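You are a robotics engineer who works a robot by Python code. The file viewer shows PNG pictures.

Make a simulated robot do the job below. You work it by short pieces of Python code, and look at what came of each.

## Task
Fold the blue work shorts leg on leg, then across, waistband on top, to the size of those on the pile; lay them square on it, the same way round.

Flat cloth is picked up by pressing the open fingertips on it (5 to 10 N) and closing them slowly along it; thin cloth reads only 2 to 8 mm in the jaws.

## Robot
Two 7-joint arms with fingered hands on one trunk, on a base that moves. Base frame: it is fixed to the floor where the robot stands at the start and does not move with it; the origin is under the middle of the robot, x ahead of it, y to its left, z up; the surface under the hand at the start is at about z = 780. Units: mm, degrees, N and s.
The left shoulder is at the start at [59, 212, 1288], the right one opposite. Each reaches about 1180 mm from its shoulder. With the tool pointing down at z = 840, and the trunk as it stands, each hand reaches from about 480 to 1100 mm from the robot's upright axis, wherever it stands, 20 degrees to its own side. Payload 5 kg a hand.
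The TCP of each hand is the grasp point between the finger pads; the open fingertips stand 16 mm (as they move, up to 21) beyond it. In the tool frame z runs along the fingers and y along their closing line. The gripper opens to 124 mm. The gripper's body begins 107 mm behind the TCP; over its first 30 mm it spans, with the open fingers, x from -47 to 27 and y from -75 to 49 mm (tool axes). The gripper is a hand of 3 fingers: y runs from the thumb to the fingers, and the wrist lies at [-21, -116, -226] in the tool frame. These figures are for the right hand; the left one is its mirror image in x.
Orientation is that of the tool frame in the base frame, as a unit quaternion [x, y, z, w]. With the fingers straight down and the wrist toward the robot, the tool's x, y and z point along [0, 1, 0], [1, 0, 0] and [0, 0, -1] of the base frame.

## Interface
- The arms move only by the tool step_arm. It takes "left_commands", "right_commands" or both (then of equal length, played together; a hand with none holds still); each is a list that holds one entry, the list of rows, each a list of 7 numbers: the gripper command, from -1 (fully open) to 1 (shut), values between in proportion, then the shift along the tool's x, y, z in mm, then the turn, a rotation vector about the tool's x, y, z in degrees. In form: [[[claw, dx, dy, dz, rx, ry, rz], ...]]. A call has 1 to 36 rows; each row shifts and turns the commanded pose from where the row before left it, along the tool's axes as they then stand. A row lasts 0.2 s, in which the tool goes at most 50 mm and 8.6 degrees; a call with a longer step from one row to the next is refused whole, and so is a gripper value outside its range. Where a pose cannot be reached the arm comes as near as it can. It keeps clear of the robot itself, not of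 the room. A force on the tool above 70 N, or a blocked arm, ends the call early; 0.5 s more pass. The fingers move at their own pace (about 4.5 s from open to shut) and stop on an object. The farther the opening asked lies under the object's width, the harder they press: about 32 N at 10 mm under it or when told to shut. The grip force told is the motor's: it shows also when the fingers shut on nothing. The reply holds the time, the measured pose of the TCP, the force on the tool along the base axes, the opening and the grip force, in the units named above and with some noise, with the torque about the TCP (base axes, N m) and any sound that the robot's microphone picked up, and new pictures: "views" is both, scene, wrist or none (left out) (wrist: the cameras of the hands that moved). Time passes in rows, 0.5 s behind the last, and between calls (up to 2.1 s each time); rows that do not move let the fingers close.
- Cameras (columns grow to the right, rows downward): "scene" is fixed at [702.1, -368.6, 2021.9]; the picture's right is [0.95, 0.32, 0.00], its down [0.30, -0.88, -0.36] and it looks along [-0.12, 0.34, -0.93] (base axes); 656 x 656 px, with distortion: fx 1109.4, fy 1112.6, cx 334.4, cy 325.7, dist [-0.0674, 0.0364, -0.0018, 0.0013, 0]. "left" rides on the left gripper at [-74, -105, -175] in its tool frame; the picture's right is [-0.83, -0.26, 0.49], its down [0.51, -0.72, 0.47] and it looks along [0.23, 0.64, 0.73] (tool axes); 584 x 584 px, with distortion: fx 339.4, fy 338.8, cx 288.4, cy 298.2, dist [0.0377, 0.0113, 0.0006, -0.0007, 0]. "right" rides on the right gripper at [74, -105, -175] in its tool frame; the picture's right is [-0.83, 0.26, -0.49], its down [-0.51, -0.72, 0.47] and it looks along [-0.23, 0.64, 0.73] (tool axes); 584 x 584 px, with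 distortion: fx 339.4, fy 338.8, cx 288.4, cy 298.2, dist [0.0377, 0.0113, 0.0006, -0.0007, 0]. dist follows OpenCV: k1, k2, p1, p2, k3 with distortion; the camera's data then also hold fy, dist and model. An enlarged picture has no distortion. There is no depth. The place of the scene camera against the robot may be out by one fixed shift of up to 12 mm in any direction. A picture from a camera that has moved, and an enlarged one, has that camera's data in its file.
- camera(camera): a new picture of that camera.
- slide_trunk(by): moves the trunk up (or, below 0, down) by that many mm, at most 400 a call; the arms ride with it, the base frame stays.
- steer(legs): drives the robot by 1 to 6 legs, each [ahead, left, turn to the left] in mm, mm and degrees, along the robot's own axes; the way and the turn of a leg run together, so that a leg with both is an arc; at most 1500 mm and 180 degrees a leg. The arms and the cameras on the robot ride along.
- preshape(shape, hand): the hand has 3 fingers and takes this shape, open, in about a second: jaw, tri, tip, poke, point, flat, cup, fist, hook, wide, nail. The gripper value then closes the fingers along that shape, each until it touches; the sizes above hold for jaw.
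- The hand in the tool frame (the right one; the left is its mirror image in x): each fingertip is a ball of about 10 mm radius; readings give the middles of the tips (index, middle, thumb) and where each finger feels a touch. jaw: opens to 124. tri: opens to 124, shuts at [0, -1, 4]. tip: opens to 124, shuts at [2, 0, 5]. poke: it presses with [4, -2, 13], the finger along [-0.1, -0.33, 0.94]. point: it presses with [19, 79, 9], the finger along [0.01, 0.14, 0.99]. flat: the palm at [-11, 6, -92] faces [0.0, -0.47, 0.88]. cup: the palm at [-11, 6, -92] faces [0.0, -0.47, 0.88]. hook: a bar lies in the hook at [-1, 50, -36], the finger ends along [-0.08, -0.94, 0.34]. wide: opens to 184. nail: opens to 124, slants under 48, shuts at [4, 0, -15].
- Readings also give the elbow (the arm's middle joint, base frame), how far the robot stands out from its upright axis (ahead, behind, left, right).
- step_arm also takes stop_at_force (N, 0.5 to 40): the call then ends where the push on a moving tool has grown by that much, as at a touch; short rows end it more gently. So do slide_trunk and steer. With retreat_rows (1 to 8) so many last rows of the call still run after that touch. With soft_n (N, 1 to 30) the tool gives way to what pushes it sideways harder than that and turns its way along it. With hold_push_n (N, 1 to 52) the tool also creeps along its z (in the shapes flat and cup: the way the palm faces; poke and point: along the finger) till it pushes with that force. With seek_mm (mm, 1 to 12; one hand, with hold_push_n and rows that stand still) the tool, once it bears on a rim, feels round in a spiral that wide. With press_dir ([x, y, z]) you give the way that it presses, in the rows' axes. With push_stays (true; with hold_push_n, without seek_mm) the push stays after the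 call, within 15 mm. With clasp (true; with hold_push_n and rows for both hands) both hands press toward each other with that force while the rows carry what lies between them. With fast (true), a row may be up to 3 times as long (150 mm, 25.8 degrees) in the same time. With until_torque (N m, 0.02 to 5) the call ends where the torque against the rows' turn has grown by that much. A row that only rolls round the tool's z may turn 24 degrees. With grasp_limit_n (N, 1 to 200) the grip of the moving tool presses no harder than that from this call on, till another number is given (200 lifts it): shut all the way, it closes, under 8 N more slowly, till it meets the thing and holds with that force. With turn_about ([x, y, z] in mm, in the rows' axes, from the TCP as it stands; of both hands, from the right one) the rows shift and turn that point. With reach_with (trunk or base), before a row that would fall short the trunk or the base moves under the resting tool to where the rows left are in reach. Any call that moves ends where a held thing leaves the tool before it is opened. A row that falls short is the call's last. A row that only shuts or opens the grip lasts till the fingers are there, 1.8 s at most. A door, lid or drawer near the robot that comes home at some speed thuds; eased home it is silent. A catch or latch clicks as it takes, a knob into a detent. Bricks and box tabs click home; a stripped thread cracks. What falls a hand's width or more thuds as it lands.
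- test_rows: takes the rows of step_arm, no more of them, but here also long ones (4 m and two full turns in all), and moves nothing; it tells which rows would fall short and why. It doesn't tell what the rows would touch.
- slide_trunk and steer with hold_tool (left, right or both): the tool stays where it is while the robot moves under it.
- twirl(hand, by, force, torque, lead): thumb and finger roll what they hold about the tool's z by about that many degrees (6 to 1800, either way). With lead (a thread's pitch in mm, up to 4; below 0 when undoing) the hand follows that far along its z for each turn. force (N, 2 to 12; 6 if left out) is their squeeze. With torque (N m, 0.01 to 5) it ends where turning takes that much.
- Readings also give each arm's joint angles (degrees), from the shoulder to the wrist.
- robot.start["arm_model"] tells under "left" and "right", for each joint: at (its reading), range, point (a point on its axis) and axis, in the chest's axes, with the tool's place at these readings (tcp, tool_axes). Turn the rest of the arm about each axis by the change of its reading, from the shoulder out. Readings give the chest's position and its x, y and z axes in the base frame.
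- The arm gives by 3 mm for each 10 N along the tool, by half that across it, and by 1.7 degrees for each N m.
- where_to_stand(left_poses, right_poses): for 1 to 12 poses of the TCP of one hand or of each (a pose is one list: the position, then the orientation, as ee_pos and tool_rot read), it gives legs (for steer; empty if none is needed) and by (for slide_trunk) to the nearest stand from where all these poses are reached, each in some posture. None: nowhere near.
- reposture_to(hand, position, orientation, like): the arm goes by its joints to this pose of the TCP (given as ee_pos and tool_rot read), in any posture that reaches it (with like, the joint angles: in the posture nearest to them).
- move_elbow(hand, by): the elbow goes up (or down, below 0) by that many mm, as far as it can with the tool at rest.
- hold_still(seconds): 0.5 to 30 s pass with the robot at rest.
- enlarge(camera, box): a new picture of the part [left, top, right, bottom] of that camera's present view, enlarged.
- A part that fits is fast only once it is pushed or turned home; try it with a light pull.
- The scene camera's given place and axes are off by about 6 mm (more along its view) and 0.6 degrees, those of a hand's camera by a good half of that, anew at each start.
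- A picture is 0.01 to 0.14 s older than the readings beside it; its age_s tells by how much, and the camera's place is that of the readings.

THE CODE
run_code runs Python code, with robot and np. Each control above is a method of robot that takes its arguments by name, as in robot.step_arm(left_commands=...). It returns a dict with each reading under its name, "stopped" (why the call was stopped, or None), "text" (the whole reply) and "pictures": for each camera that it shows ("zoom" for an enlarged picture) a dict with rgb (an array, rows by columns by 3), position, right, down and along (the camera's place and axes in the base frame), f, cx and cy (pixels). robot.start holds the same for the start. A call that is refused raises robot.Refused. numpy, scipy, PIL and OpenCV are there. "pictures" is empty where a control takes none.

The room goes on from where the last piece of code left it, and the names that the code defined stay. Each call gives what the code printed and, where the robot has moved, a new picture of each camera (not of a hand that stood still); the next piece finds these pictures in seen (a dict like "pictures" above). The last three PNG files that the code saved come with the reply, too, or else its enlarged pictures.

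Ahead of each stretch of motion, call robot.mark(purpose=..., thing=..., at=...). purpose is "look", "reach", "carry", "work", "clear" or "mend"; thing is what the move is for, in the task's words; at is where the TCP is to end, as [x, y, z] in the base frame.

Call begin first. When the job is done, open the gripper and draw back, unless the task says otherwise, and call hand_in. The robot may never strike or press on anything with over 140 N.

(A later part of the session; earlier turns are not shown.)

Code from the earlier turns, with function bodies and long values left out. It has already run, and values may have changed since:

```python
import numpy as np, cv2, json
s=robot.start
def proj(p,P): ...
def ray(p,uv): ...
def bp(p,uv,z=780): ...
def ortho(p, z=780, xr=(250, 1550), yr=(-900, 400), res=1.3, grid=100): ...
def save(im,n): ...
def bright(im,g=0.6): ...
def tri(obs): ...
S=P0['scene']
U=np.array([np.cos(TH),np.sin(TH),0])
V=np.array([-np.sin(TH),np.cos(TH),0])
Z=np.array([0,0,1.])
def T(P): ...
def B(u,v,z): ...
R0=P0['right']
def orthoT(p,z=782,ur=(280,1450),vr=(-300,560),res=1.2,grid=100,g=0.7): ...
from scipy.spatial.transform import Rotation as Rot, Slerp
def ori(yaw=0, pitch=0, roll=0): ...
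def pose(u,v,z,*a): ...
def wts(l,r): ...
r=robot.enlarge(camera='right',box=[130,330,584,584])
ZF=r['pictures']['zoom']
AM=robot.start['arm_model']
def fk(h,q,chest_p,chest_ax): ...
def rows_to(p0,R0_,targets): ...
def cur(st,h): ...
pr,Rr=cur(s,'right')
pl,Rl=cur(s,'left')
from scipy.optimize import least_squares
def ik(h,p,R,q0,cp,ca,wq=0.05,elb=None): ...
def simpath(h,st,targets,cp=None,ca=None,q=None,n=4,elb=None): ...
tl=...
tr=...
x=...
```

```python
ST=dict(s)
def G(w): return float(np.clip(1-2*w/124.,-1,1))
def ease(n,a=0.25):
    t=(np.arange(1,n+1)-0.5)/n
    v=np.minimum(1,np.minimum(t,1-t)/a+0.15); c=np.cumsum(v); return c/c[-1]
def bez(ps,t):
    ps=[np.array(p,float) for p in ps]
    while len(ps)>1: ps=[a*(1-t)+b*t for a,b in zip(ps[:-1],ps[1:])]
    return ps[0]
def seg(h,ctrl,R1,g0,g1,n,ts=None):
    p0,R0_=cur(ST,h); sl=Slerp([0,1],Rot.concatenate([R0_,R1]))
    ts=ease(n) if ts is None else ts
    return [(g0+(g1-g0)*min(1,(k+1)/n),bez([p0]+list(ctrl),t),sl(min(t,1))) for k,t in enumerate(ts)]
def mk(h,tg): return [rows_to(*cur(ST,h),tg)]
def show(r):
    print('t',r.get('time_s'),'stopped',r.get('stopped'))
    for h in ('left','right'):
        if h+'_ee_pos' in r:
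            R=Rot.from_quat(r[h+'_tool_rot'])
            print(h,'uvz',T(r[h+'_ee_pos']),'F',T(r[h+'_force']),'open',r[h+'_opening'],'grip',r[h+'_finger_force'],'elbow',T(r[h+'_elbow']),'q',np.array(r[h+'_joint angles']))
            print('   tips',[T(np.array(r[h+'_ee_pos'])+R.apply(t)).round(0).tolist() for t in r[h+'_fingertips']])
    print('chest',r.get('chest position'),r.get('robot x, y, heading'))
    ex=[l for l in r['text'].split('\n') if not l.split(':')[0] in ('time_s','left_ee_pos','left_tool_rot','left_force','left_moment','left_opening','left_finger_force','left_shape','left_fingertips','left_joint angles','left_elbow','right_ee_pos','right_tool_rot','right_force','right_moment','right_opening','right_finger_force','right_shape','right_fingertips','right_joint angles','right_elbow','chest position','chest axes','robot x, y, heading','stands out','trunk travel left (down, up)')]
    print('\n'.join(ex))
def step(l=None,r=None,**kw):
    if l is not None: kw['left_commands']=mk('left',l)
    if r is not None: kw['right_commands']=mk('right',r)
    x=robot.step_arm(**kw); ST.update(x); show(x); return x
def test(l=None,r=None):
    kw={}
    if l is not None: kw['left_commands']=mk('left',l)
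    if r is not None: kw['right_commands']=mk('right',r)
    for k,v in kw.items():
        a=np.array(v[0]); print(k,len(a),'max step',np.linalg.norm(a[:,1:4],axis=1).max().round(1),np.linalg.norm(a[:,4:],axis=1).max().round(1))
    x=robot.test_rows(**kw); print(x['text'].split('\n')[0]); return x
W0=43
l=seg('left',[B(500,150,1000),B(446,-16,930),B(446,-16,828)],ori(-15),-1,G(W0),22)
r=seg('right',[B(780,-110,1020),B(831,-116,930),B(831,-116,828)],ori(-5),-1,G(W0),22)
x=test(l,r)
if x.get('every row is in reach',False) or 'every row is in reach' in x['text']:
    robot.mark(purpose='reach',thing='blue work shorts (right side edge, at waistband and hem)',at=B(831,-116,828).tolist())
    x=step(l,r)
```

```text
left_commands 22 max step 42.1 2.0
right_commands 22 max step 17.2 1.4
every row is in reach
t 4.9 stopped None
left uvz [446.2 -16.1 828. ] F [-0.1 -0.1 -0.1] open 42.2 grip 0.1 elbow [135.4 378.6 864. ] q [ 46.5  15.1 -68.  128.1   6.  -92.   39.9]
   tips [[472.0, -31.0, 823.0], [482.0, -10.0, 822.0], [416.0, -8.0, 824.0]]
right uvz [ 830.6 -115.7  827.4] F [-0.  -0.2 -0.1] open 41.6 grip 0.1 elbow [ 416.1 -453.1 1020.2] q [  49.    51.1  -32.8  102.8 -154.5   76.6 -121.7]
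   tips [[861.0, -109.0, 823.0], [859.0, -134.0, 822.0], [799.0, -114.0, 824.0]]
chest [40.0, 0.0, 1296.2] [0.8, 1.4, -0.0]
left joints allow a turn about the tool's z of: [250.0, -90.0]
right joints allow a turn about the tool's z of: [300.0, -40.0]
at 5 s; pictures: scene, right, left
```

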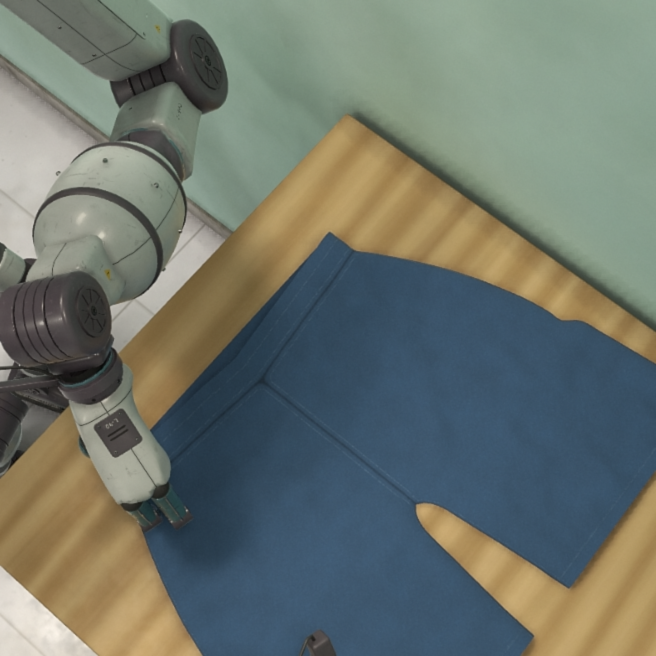

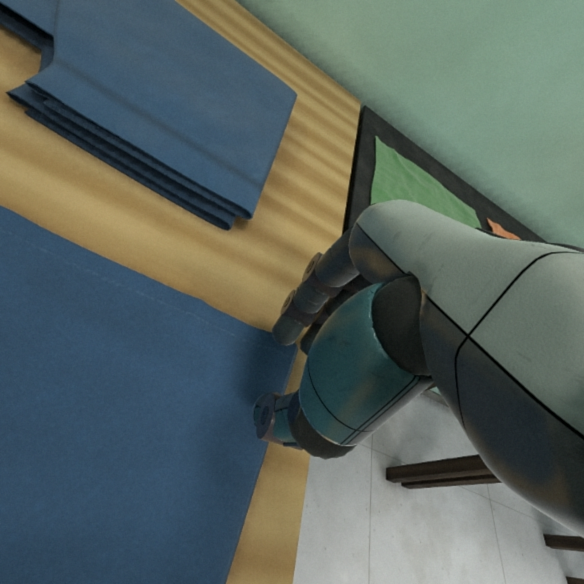

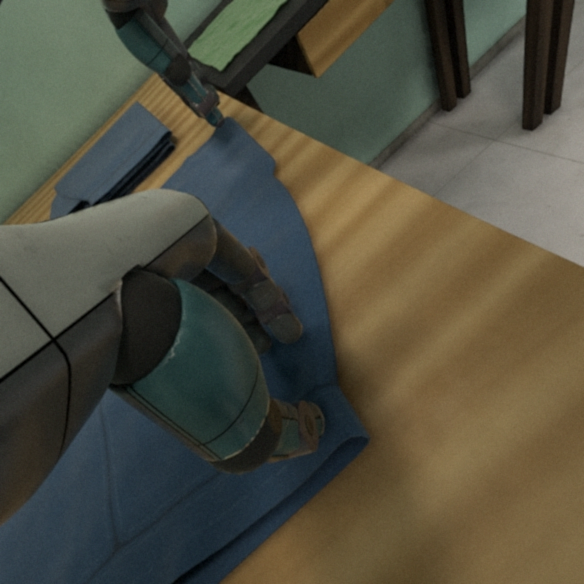

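```python
P1={k:dict(v) for k,v in seen.items()}
def tips(h):
    R=Rot.from_quat(ST[h+'_tool_rot']); return np.array([np.array(ST[h+'_ee_pos'])+R.apply(t) for t in ST[h+'_fingertips']])
def marks(im,pts,ur,vr,res,col=(255,0,0),rad=10):
    for p in pts:
        q=T(p); cv2.circle(im,(int((vr[1]-q[1])/res),int((ur[1]-q[0])/res)),int(rad/res),col,1)
    return im
a=marks(orthoT(P1['left'],784,(350,600),(-120,100),0.4,50),tips('left'),(350,600),(-120,100),0.4)
b=marks(orthoT(P1['right'],784,(700,950),(-200,20),0.4,50),tips('right'),(700,950),(-200,20),0.4)
save(np.hstack([a,b]),'a.png')
r=robot.enlarge(camera='right',box=[0,0,310,240]); ZR1=r['pictures']['zoom']; save(bright(ZR1['rgb']),'z1.png')
r=robot.enlarge(camera='left',box=[200,330,400,530]); save(bright(r['pictures']['zoom']['rgb']),'z2.png')
```

```text
at 5 s; pictures: a.png, z1.png, z2.png
```

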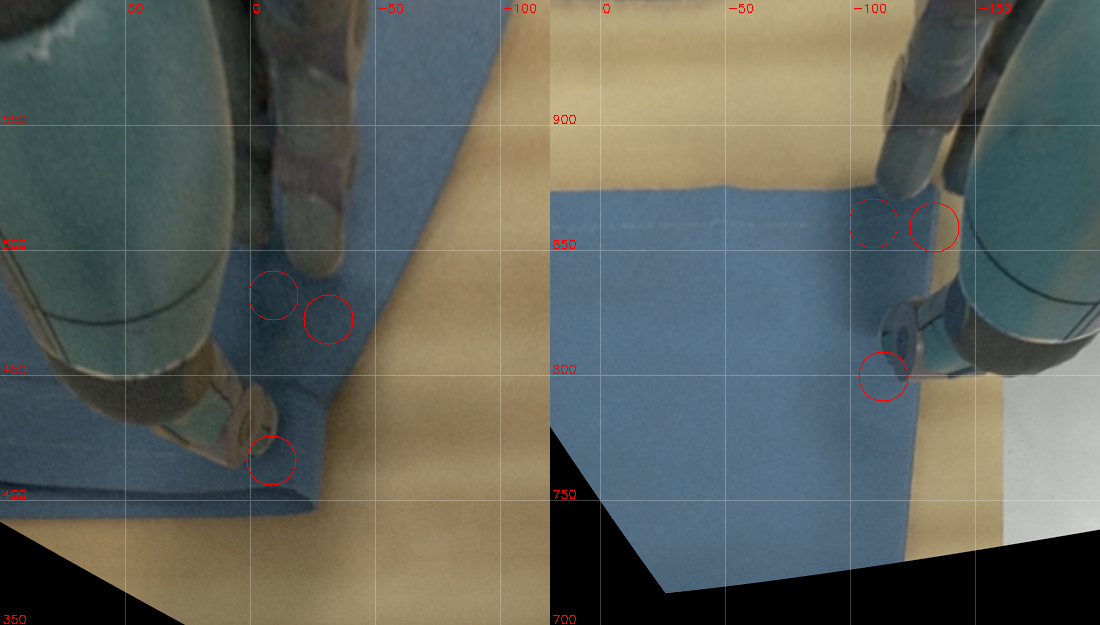

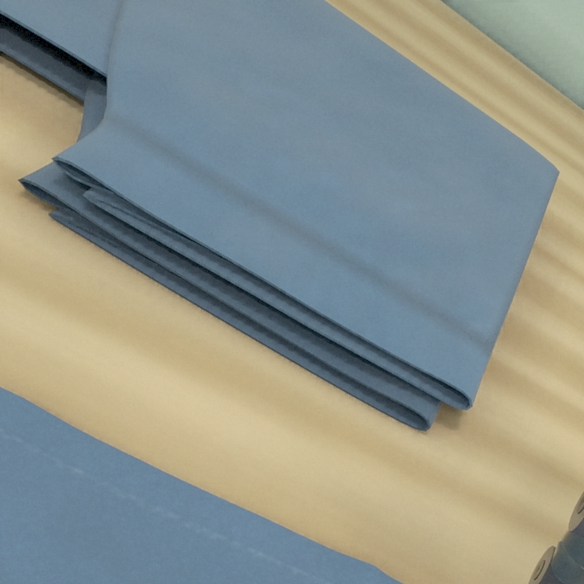

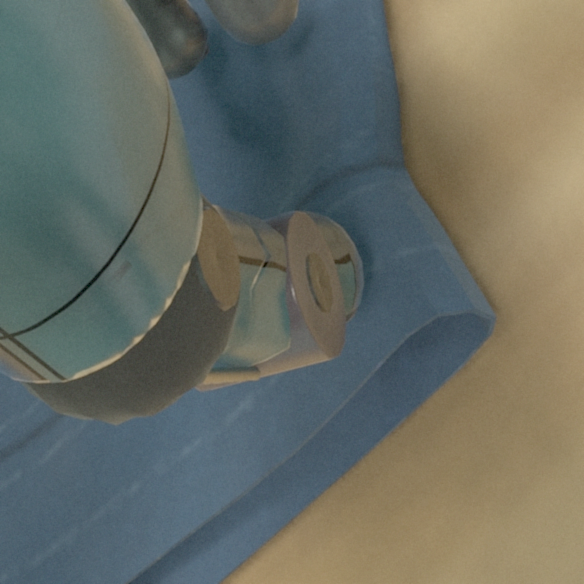

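```python
pl,Rl=cur(ST,'left'); pr,Rr=cur(ST,'right')
l=[(G(W0),pl+np.array([0,0,-4.*min(k,3)]),Rl) for k in range(1,11)]
r=[(G(W0),pr+min(k,3)*(-4*Z+1.0*V),Rr) for k in range(1,11)]
robot.mark(purpose='reach',thing='blue work shorts (press fingertips on the cloth)',at=B(831,-113,797).tolist())
x=step(l,r,hold_push_n=7)
```

```text
t 7.4 stopped None
left uvz [445.8 -16.2 799.7] F [1.1 0.2 6.8] open 44.0 grip 0.0 elbow [119.3 381.3 860. ] q [ 44.8  16.1 -68.7 125.8   4.4 -88.2  39.9]
   tips [[474.0, -33.0, 795.0], [481.0, -8.0, 795.0], [415.0, -8.0, 796.0]]
right uvz [ 830.7 -112.8  790.9] F [0.1 0.1 7.2] open 42.2 grip 0.1 elbow [ 411.5 -447.2 1009.1] q [  47.8   49.9  -34.4  100.1 -156.6   73.2 -120.8]
   tips [[862.0, -108.0, 786.0], [860.0, -131.0, 786.0], [798.0, -110.0, 787.0]]
chest [39.0, 0.4, 1296.1] [0.8, 1.4, -0.0]
left_mean force: [0.38, -0.09, 3.89]
right_mean force: [0.16, -0.15, 1.77]
left joints allow a turn about the tool's z of: [250.0, -90.0]
right joints allow a turn about the tool's z of: [300.0, -40.0]
at 7 s; pictures: scene, right, left
```

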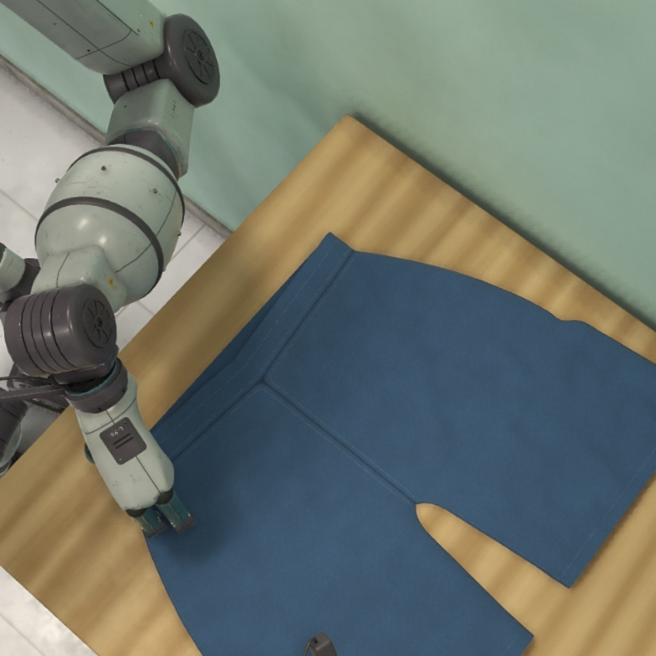

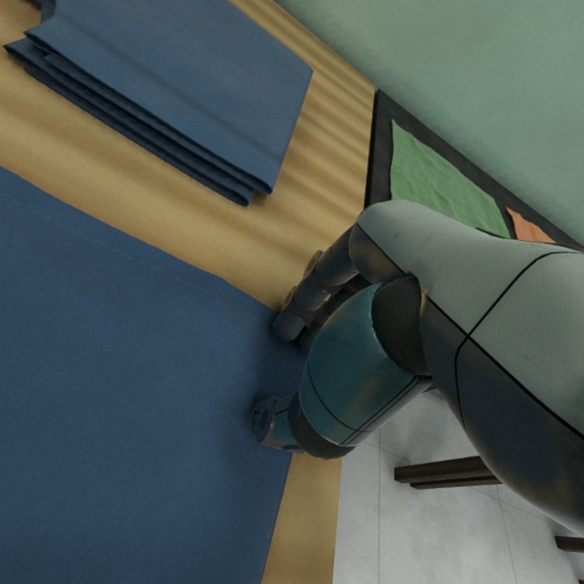

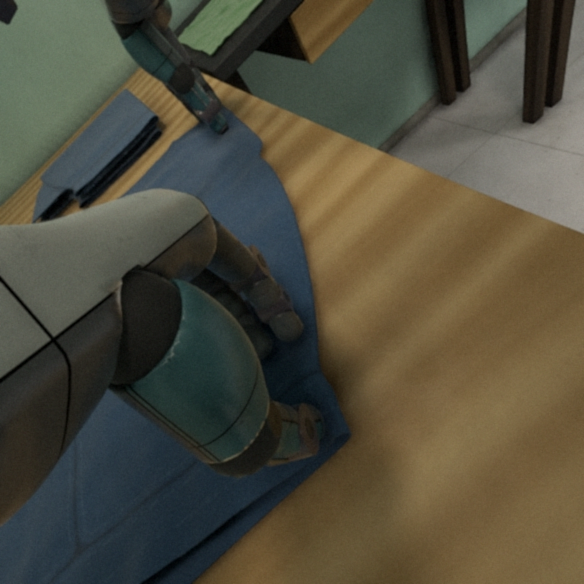

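```python
pl,Rl=cur(ST,'left'); pr,Rr=cur(ST,'right')
ws=[39,35,31,27,23,19,15,0,0,0,0,0,0]
sh=[2,4,6,8,10,12,14,16,17,17,17,17,17]
l=[(G(w),pl+Rl.apply([0,d,0]),Rl) for w,d in zip(ws,sh)]
r=[(G(w),pr+Rr.apply([0,-d,0]),Rr) for w,d in zip(ws,sh)]
robot.mark(purpose='reach',thing='blue work shorts (pinch the side edge)',at=r[-1][1].tolist())
x=step(l,r,hold_push_n=7)
def zooms():
    a=robot.enlarge(camera='left',box=[180,250,400,470])['pictures']['zoom']['rgb']
    b=robot.enlarge(camera='right',box=[184,250,404,470])['pictures']['zoom']['rgb']
    save(bright(np.hstack([a,b])),'z.png')
zooms()
```

```text
t 10.5 stopped None
left uvz [461.4 -21.9 798.8] F [-0.4 -0.6  6.9] open 6.6 grip 32.1 elbow [129.6 374.3 860.1] q [ 45.6  14.9 -68.2 123.8   4.9 -87.4  39.3]
   tips [[472.0, -29.0, 794.0], [472.0, -8.0, 796.0], [457.0, -17.0, 799.0]]
right uvz [ 813.8 -111.9  790.3] F [ 0.9 -1.   7.5] open 5.5 grip 32.0 elbow [ 403.9 -455.4 1009. ] q [  46.3   50.8  -34.5  102.7 -157.4   73.9 -118.9]
   tips [[825.0, -101.0, 786.0], [823.0, -128.0, 788.0], [808.0, -110.0, 790.0]]
chest [38.6, 0.1, 1296.0] [0.7, 1.3, -0.0]
left_mean force: [-0.32, 1.03, 7.69]
right_mean force: [1.6, -0.71, 8.3]
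left joints allow a turn about the tool's z of: [250.0, -90.0]
right joints allow a turn about the tool's z of: [300.0, -40.0]
at 11 s; pictures: scene, right, left, z.png
```

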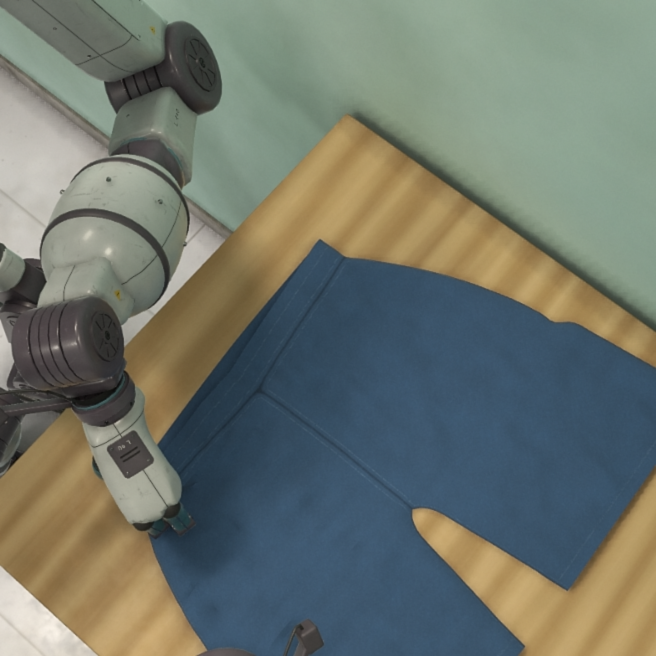

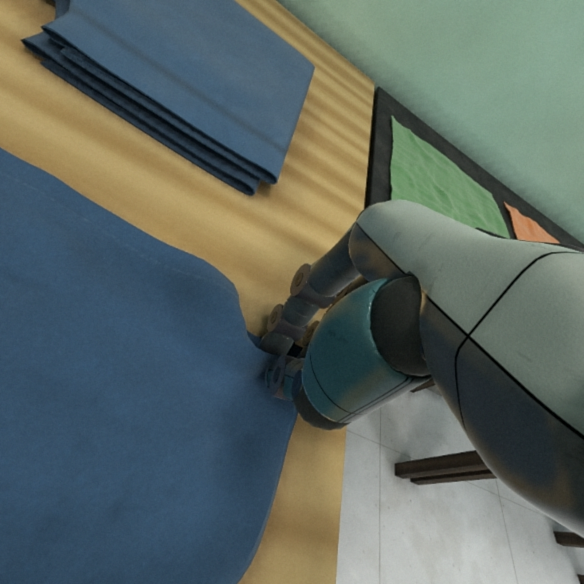

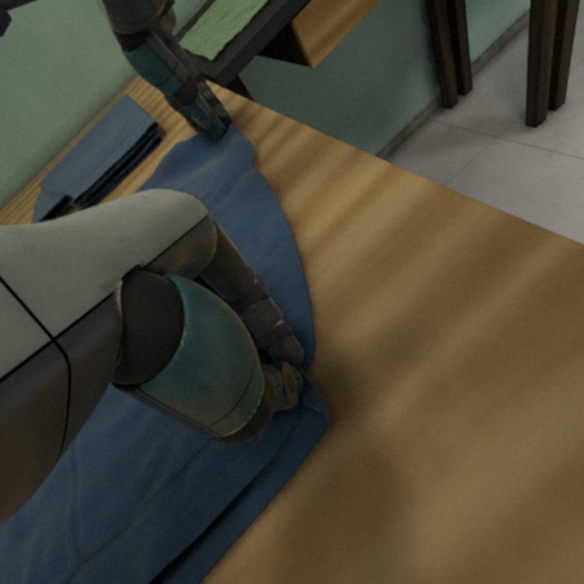

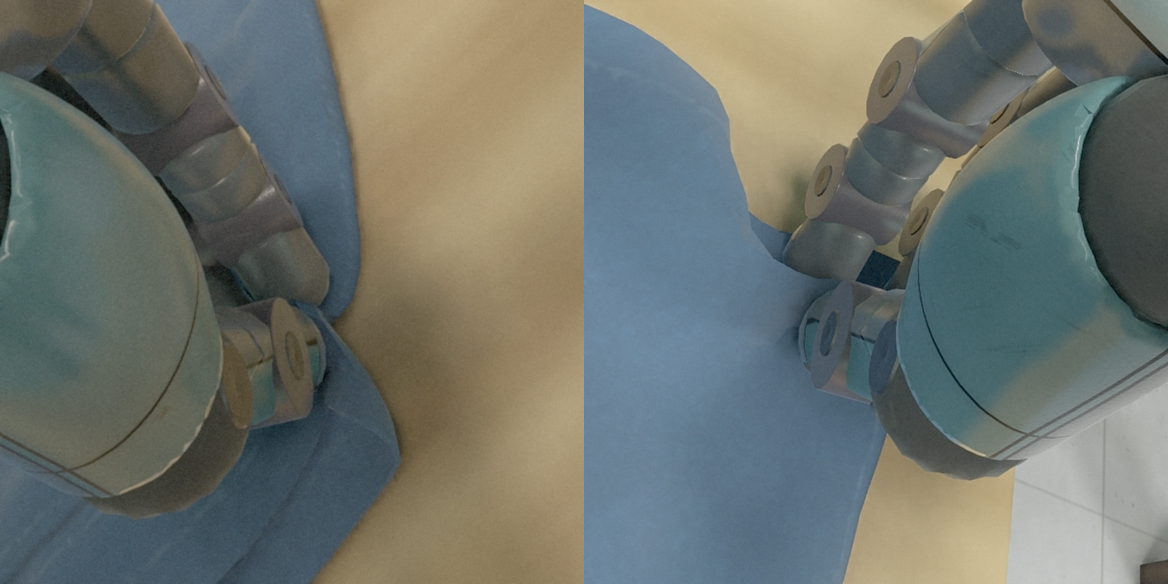

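```python
P2={k:dict(v) for k,v in seen.items()}
ur=(340,940);vr=(-180,540)
a=orthoT(P2['scene'],783,ur,vr,0.9,50); b=orthoT(P2['right'],777,ur,vr,0.9,50)
save(np.hstack([a,b]),'a.png')
print(T(bp(P2['scene'],[[319,239],[344,257],[261,391],[413,508],[567,590],[524,649],[555,322]],783)))
```

```text
[[391.9 356.9 783. ]
 [431.3 357.7 783. ]
 [465.5 162.4 783. ]
 [688.5 167.  783. ]
 [876.5 202.8 783. ]
 [877.1 121.7 783. ]
 [681.3 453.  783. ]]
at 11 s; pictures: a.png
```

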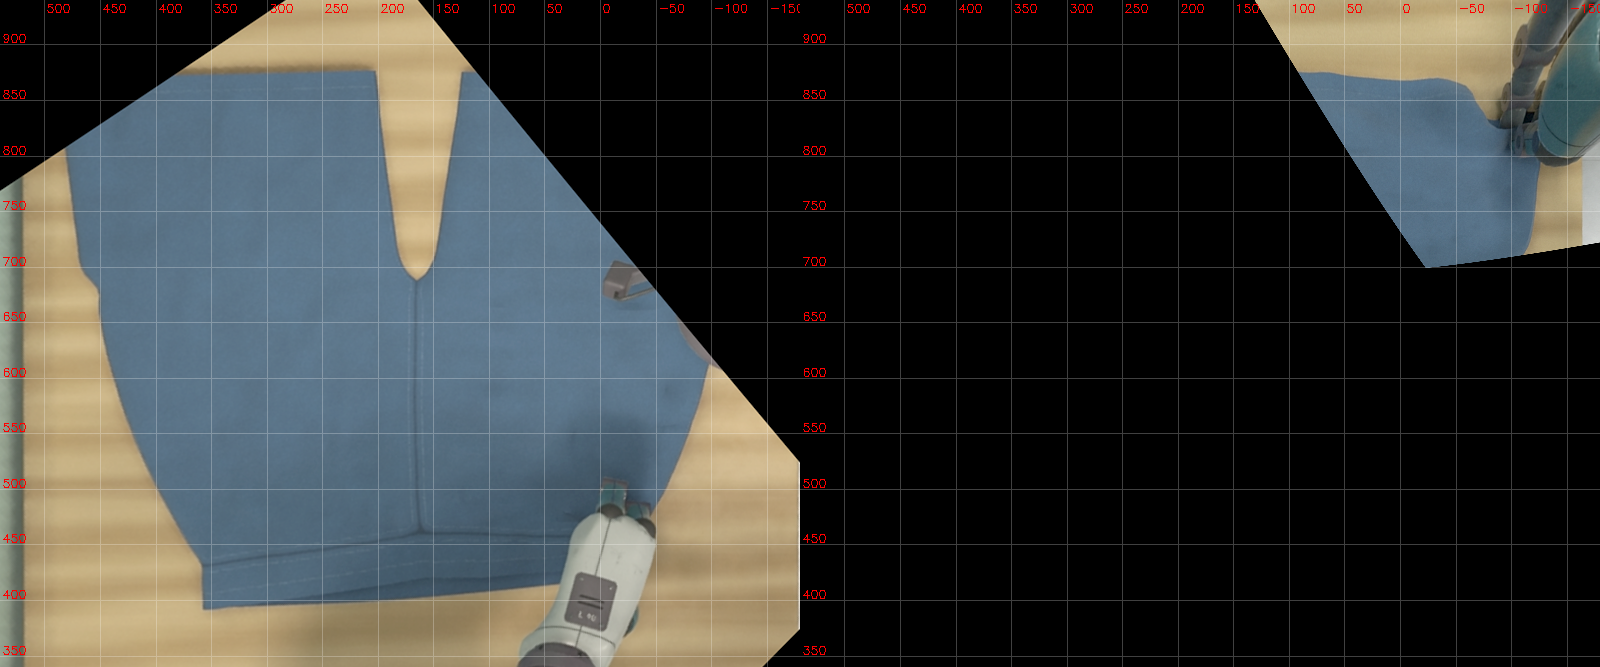

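```python
def oriw(yaw,roll=0,pitch=0):
    # yaw about vertical, then roll about the table's long axis (roll>0: fingers point to +V)
    return Rot.from_rotvec(np.radians(roll)*U)*ori(yaw,pitch)
print(oriw(0,20).apply([0,0,1])@V)
A0={h:T(ST[h+'_ee_pos']) for h in ('left','right')}
RAD={'left':184,'right':282}; DU={'left':-8,'right':-10}
def arc(h,phi):
    f=np.radians(phi); R=RAD[h]; rho=R*(1-0.07*np.sin(f)-0.07*np.sin(2*f)**2)
    a=A0[h]; return B(a[0]+DU[h]*phi/180,a[1]+R-rho*np.cos(f),a[2]+rho*np.sin(f))
n=16; ph=90*ease(n,0.3)
l=[(1,arc('left',p),oriw(-15+15*p/90,-10*p/90)) for p in ph]
r=[(1,arc('right',p),oriw(-5+10*p/90,0)) for p in ph]
x=test(l,r)
if 'every row is in reach' in x['text']:
    robot.mark(purpose='work',thing='blue work shorts (fold leg on leg)',at=r[-1][1].tolist())
    x=step(l,r)
```

```text
0.34202014332566866
left_commands 16 max step 22.3 1.4
right_commands 16 max step 34.2 0.8
every row is in reach
t 15.3 stopped stopped in row 16 (left hand): the arm was blocked (forearm on something outside); the commanded pose is now the measured one
left uvz [462.5 146.8 969.6] F [ 0.3 -0.3 -0.8] open 4.6 grip 32.0 elbow [113.8 434.7 883. ] q [  45.4   21.6  -37.4  140.4   26.5 -102.4   40. ]
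   tips [[474.0, 142.0, 966.0], [472.0, 161.0, 965.0], [458.0, 150.0, 969.0]]
right uvz [ 812.   158.  1047.8] F [-0.4 -0.5 -0.7] open 0.0 grip 31.0 elbow [ 576.9 -274.4 1139.1] q [  88.5   34.8  -58.7  100.  -142.3   95.8 -114.7]
   tips [[820.0, 167.0, 1042.0], [821.0, 143.0, 1044.0], [807.0, 155.0, 1047.0]]
chest [39.9, -3.3, 1296.7] [1.3, 0.6, -0.1]
left joints allow a turn about the tool's z of: [250.0, -20.0]
right joints allow a turn about the tool's z of: [300.0, -50.0]
the left forearm leant on something, up to 75 N
hardest press of base, trunk or arm so far: 71 N
stops so far: 1
stopped in row 16 (left hand): the arm was blocked (forearm on something outside); the commanded pose is now the measured one
at 15 s; hardest press of base, trunk or arm so far: 71 N; pictures: scene, right, left
```

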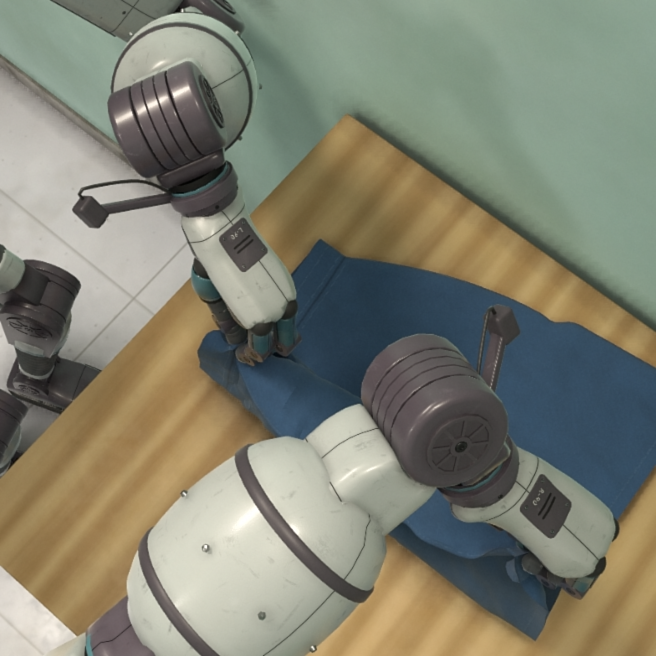

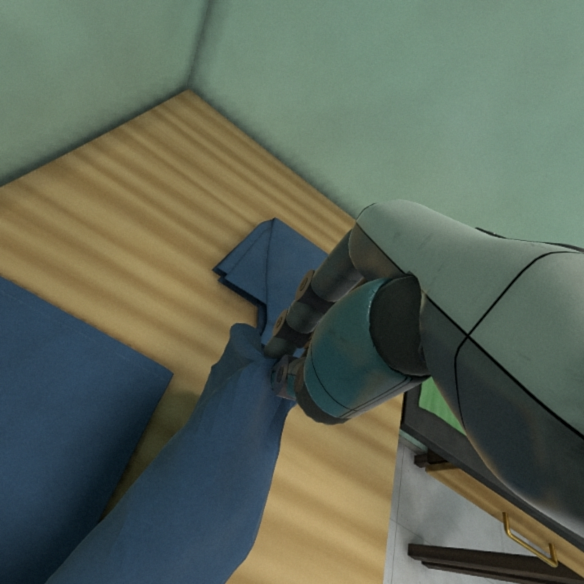

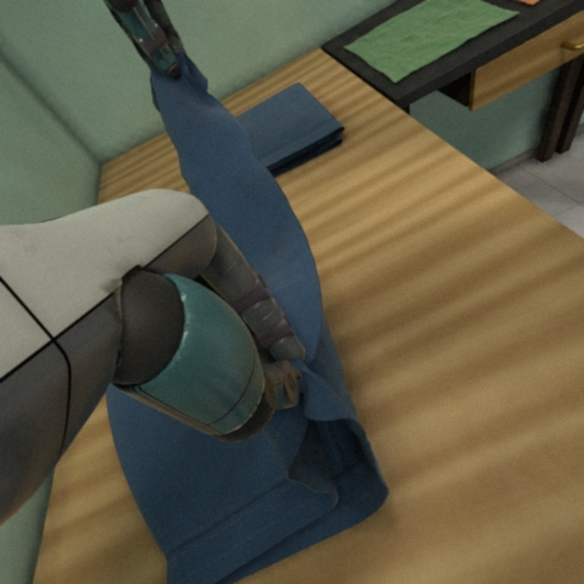

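```python
def swivel(h,st=None):
    st=ST if st is None else st
    _,_,pts,_=fk(h,st[h+'_joint angles'],st['chest position'],st['chest axes'])
    S_,E_,W_=pts[1],pts[3],pts[5]
    a=(W_-S_)/np.linalg.norm(W_-S_); d=-Z-(-Z@a)*a; d/=np.linalg.norm(d); o=np.cross(Z,a); o/=np.linalg.norm(o)
    if h=='right': o=-o
    return np.degrees(np.arctan2((E_-S_)@o,(E_-S_)@d))
print(swivel('left',s),swivel('right',s),swivel('left'),swivel('right'))
robot.mark(purpose='mend',thing='left elbow (off the wall)',at=list(ST['left_ee_pos']))
x=robot.move_elbow(hand='left',by=-50); ST.update(x); show(x); print(swivel('left'))
zooms()
```

```text
16.428132969414186 64.94258057904308 31.761568536492938 64.27751492328473
t 16.7 stopped None
left uvz [462.4 148.6 969.8] F [ 0.5 -0.  -0.6] open 4.6 grip 31.9 elbow [100.1 325.4 837. ] q [  37.1    9.1  -28.2  140.5   18.1 -108.4   24.8]
   tips [[474.0, 144.0, 966.0], [472.0, 163.0, 965.0], [457.0, 152.0, 969.0]]
right uvz [ 811.4  160.  1047.8] F [-0.1 -0.  -0.6] open 0.0 grip 31.7 elbow [ 576.4 -273.7 1139.1] q [  88.5   34.8  -58.7  100.  -142.3   95.9 -114.7]
   tips [[819.0, 169.0, 1042.0], [821.0, 145.0, 1044.0], [806.0, 157.0, 1047.0]]
chest [40.5, -1.2, 1296.3] [1.4, 0.7, -0.1]
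hardest press of base, trunk or arm so far: 71 N
stops so far: 1
15.267508651849788
at 17 s; hardest press of base, trunk or arm so far: 71 N; pictures: scene, z.png
```

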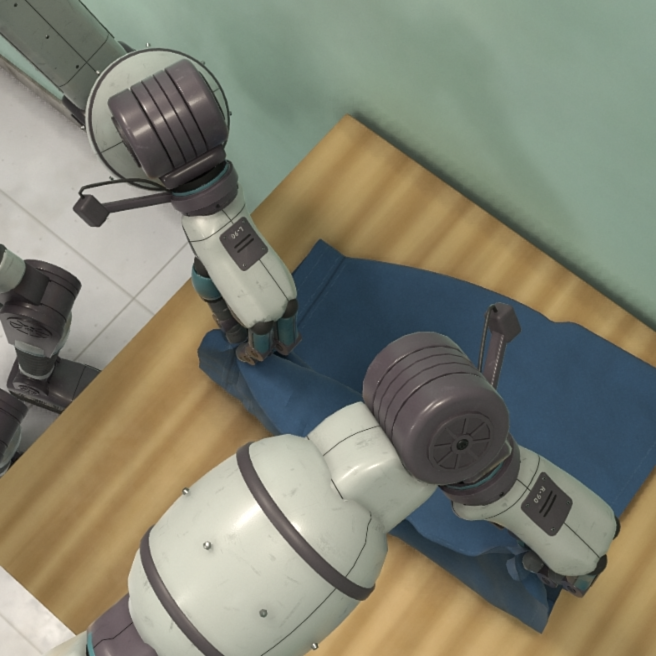

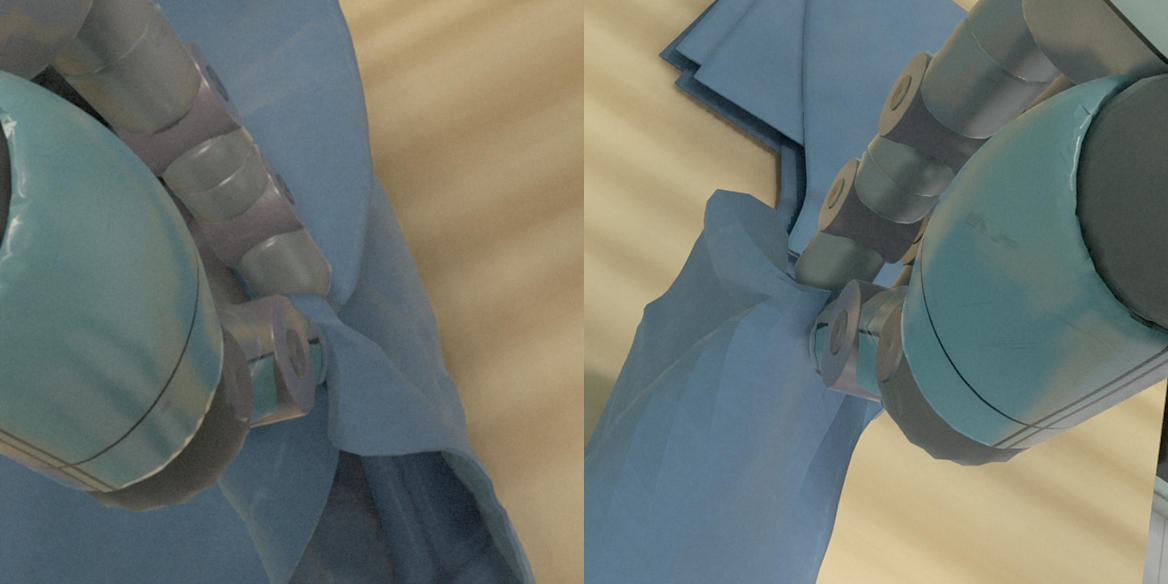

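```python
def sw_of(h,pts):
    S_,E_,W_=pts[1],pts[3],pts[5]
    a=(W_-S_)/np.linalg.norm(W_-S_); d=-Z-(-Z@a)*a; d/=np.linalg.norm(d); o=np.cross(Z,a); o/=np.linalg.norm(o)
    if h=='right': o=-o
    return np.degrees(np.arctan2((E_-S_)@o,(E_-S_)@d))
def iks(h,p,R,q0,cp,ca,sw):
    lo=np.array([r[0] for r in AM[h]['range']])+2; hi=np.array([r[1] for r in AM[h]['range']])-2
    q0=np.clip(np.array(q0,float),lo+1e-3,hi-1e-3)
    def f(q):
        t,Rt,pts,_=fk(h,q,cp,ca)
        return np.concatenate([t-p,200*(Rot.from_matrix(Rt)*R.inv()).as_rotvec(),[0.05*(sw_of(h,pts)-sw)]])
    r=least_squares(f,q0,bounds=(lo,hi))
    t,Rt,pts,_=fk(h,r.x,cp,ca)
    return r.x,np.linalg.norm(t-p),pts
def predict(h,tg,every=3,cp=None,ca=None,sw=None,q=None):
    cp=ST['chest position'] if cp is None else cp; ca=ST['chest axes'] if ca is None else ca
    q=np.array(ST[h+'_joint angles']) if q is None else q; sw=swivel(h) if sw is None else sw; mx=-1e9
    for k,(g,p,R) in enumerate(tg):
        q,e,pts=iks(h,p,R,q,cp,ca,sw)
        sx=1 if h=='right' else -1
        cam=T(p+R.apply([74*sx,-105,-175]))
        body=max(T(p+R.apply([sx*a,b,c]))[1] for a in(-47,31) for b in(-75,55) for c in (-60,-140))
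        m=max(T(pts[3])[1]+92,T(pts[5])[1]+70,cam[1]+20,body); mx=max(mx,m)
        if k%every==0 or k==len(tg)-1: print(h,T(p),'e',round(e,1),'sw',round(sw_of(h,pts)),'elb',T(pts[3]),'wr',T(pts[5]),'q4,6',q[[3,5]],'maxv',round(m))
    return mx
n=16
l=seg('left',[B(459,215,965),B(455,290,905),B(453,320,840)],oriw(15,-22),1,1,n)
r=seg('right',[B(808,255,1045),B(804,365,940),B(802,410,850)],oriw(18,-4),1,1,n)
m1=predict('left',l); m2=predict('right',r); print(m1,m2)
x=test(l,r)
if 'every row is in reach' in x['text'] and max(m1,m2)<500:
    robot.mark(purpose='work',thing='blue work shorts (fold leg on leg)',at=r[-1][1].tolist())
    x=step(l,r); print(swivel('left')); zooms()
```

```text
left [462.2 152.7 969.4] e 0.0 sw 15 elb [ 97.6 327.7 836.6] wr [ 345.8  216.7 1186.4] q4,6 [ 140.6 -108.3] maxv 420
left [460.3 188.2 961. ] e 0.0 sw 15 elb [ 76.6 338.1 834.3] wr [ 344.   254.3 1177.4] q4,6 [ 140.2 -106.8] maxv 430
left [457.9 233.6 937.8] e 0.0 sw 15 elb [ 41.6 344.5 829.9] wr [ 341.6  302.6 1153.2] q4,6 [ 138.4 -103.3] maxv 437
left [455.7 274.6 903.9] e 0.0 sw 15 elb [  6.3 341.8 825.9] wr [ 339.1  346.4 1118.3] q4,6 [135.3 -98.8] maxv 434
left [453.8 307.4 863.1] e 0.0 sw 15 elb [-23.3 332.9 822.8] wr [ 336.7  381.8 1076.3] q4,6 [131.3 -93.9] maxv 452
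left [453. 320. 840.] e 0.0 sw 15 elb [-36.1 326.9 821.7] wr [ 335.6  395.8 1052.6] q4,6 [129.  -91.3] maxv 466
right [ 811.1  166.  1047.5] e 0.0 sw 64 elb [ 577.7 -268.5 1139.3] wr [ 699.7  135.6 1274.1] q4,6 [99.5 95.8] maxv 251
right [ 809.3  216.9 1035.3] e 0.0 sw 64 elb [ 584.1 -225.  1138.6] wr [ 699.2  184.6 1262.3] q4,6 [95.1 94.5] maxv 300
right [806.9 282.8 998.1] e 0.0 sw 64 elb [ 583.1 -168.6 1128.8] wr [ 698.5  248.1 1225.5] q4,6 [87.9 90.7] maxv 362
right [804.7 342.8 944.4] e 0.0 sw 64 elb [ 573.1 -115.2 1113.7] wr [ 698.1  305.8 1172.4] q4,6 [79.3 85.1] maxv 419
right [802.8 391.2 882.8] e 0.0 sw 64 elb [ 556.6  -67.6 1097. ] wr [ 698.2  352.  1111.3] q4,6 [69.7 78.3] maxv 463
right [802. 410. 850.] e 0.0 sw 64 elb [ 546.5  -46.3 1088.5] wr [ 698.4  369.8 1078.8] q4,6 [64.6 74.5] maxv 480
465.8250754006252 480.046381723087
left_commands 16 max step 17.8 1.5
right_commands 16 max step 27.0 1.1
every row is in reach
t 21.1 stopped None
left uvz [452.6 319.9 839.9] F [-0.  -0.2  0. ] open 4.4 grip 31.8 elbow [-49.5 374.2 836. ] q [ 21.5  19.6  -5.7 128.9  32.8 -87.9  23.5]
   tips [[465.0, 317.0, 836.0], [458.0, 335.0, 831.0], [447.0, 322.0, 839.0]]
right uvz [802.5 408.8 848.6] F [-0.1 -0.1  0.1] open 0.0 grip 32.1 elbow [ 563.2  -49.8 1126. ] q [  92.     8.3  -82.5   64.6 -144.5   71.2 -115.4]
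   tips [[807.0, 421.0, 842.0], [815.0, 396.0, 846.0], [797.0, 406.0, 847.0]]
chest [40.1, -1.3, 1296.3] [1.4, 0.7, -0.1]
left joints allow a turn about the tool's z of: [220.0, -50.0]
right joints allow a turn about the tool's z of: [60.0, -40.0]
hardest press of base, trunk or arm so far: 71 N
stops so far: 1
22.69206451844156
at 21 s; hardest press of base, trunk or arm so far: 71 N; pictures: scene, right, left, z.png
```

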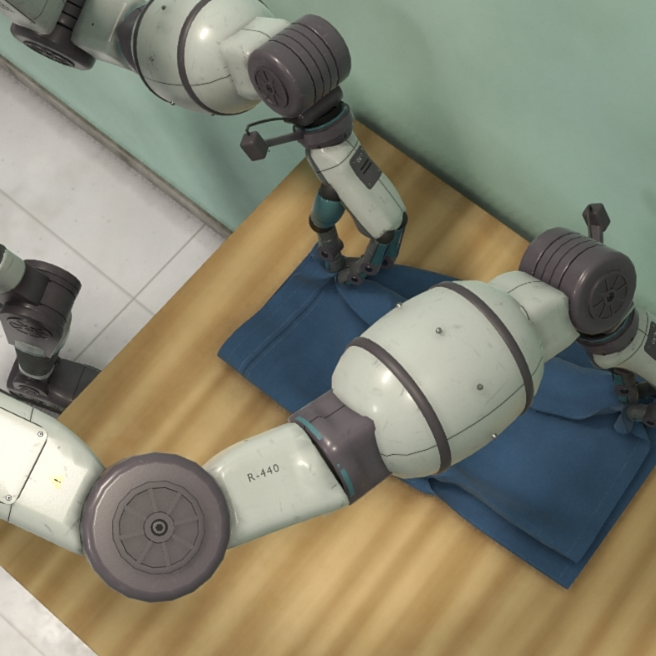

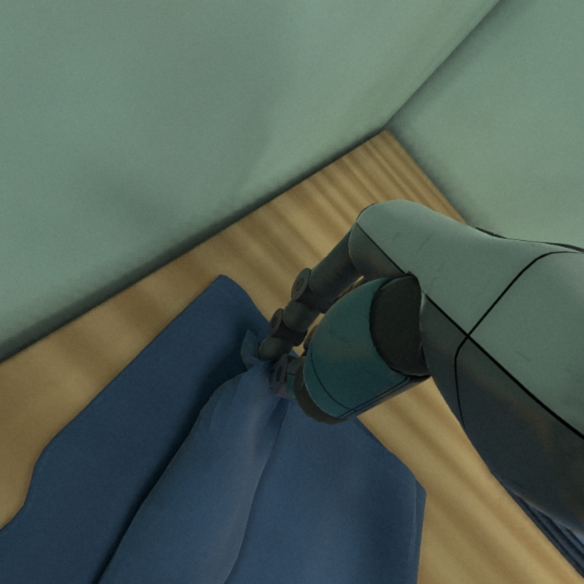

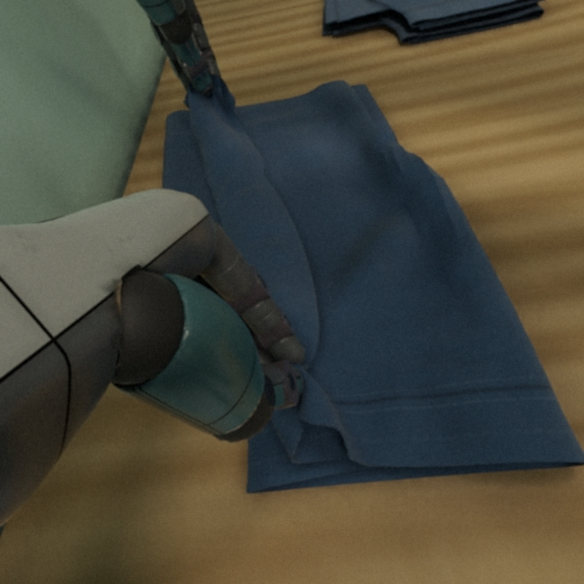

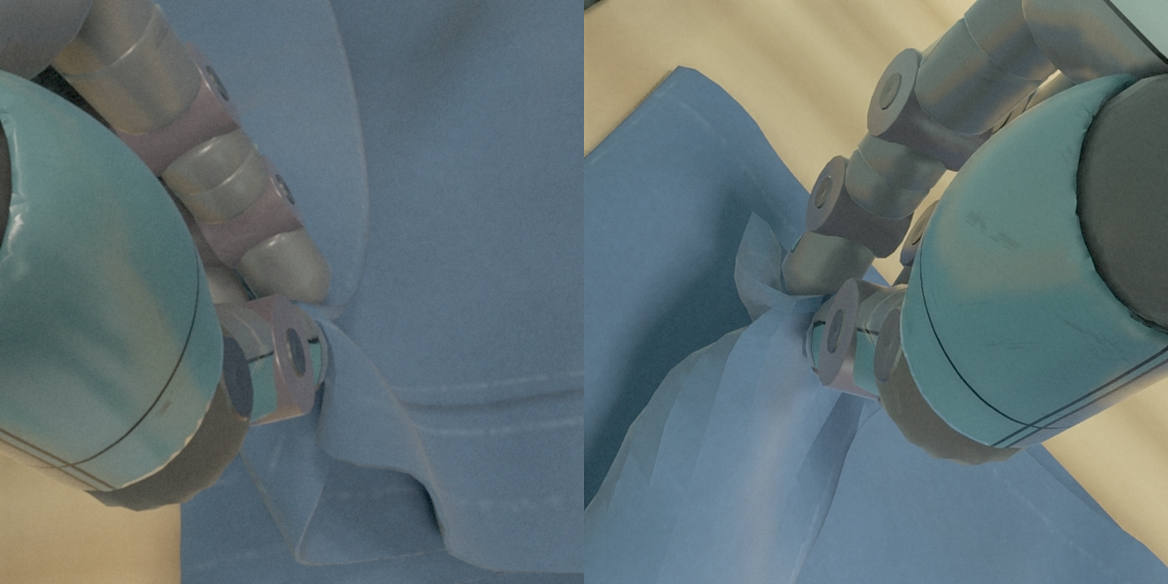

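```python
P3={k:dict(v) for k,v in seen.items()}
ur=(340,940);vr=(80,540)
save(np.hstack([orthoT(P3['scene'],788,ur,vr,0.8,50),orthoT(P3['left'],788,ur,vr,0.8,50),orthoT(P3['right'],782,ur,vr,0.8,50)]),'a.png')
a=robot.enlarge(camera='left',box=[130,40,430,340])['pictures']['zoom']; b=robot.enlarge(camera='right',box=[60,260,384,584])['pictures']['zoom']
save(bright(np.hstack([a['rgb'],b['rgb']]),0.5),'z.png')
c=robot.enlarge(camera='scene',box=[400,330,656,600])['pictures']['zoom']; d=robot.enlarge(camera='scene',box=[200,200,456,470])['pictures']['zoom']
save(bright(np.hstack([d['rgb'],c['rgb']]),0.5),'z2.png')
```

```text
at 21 s; hardest press of base, trunk or arm so far: 71 N; pictures: a.png, z.png, z2.png
```

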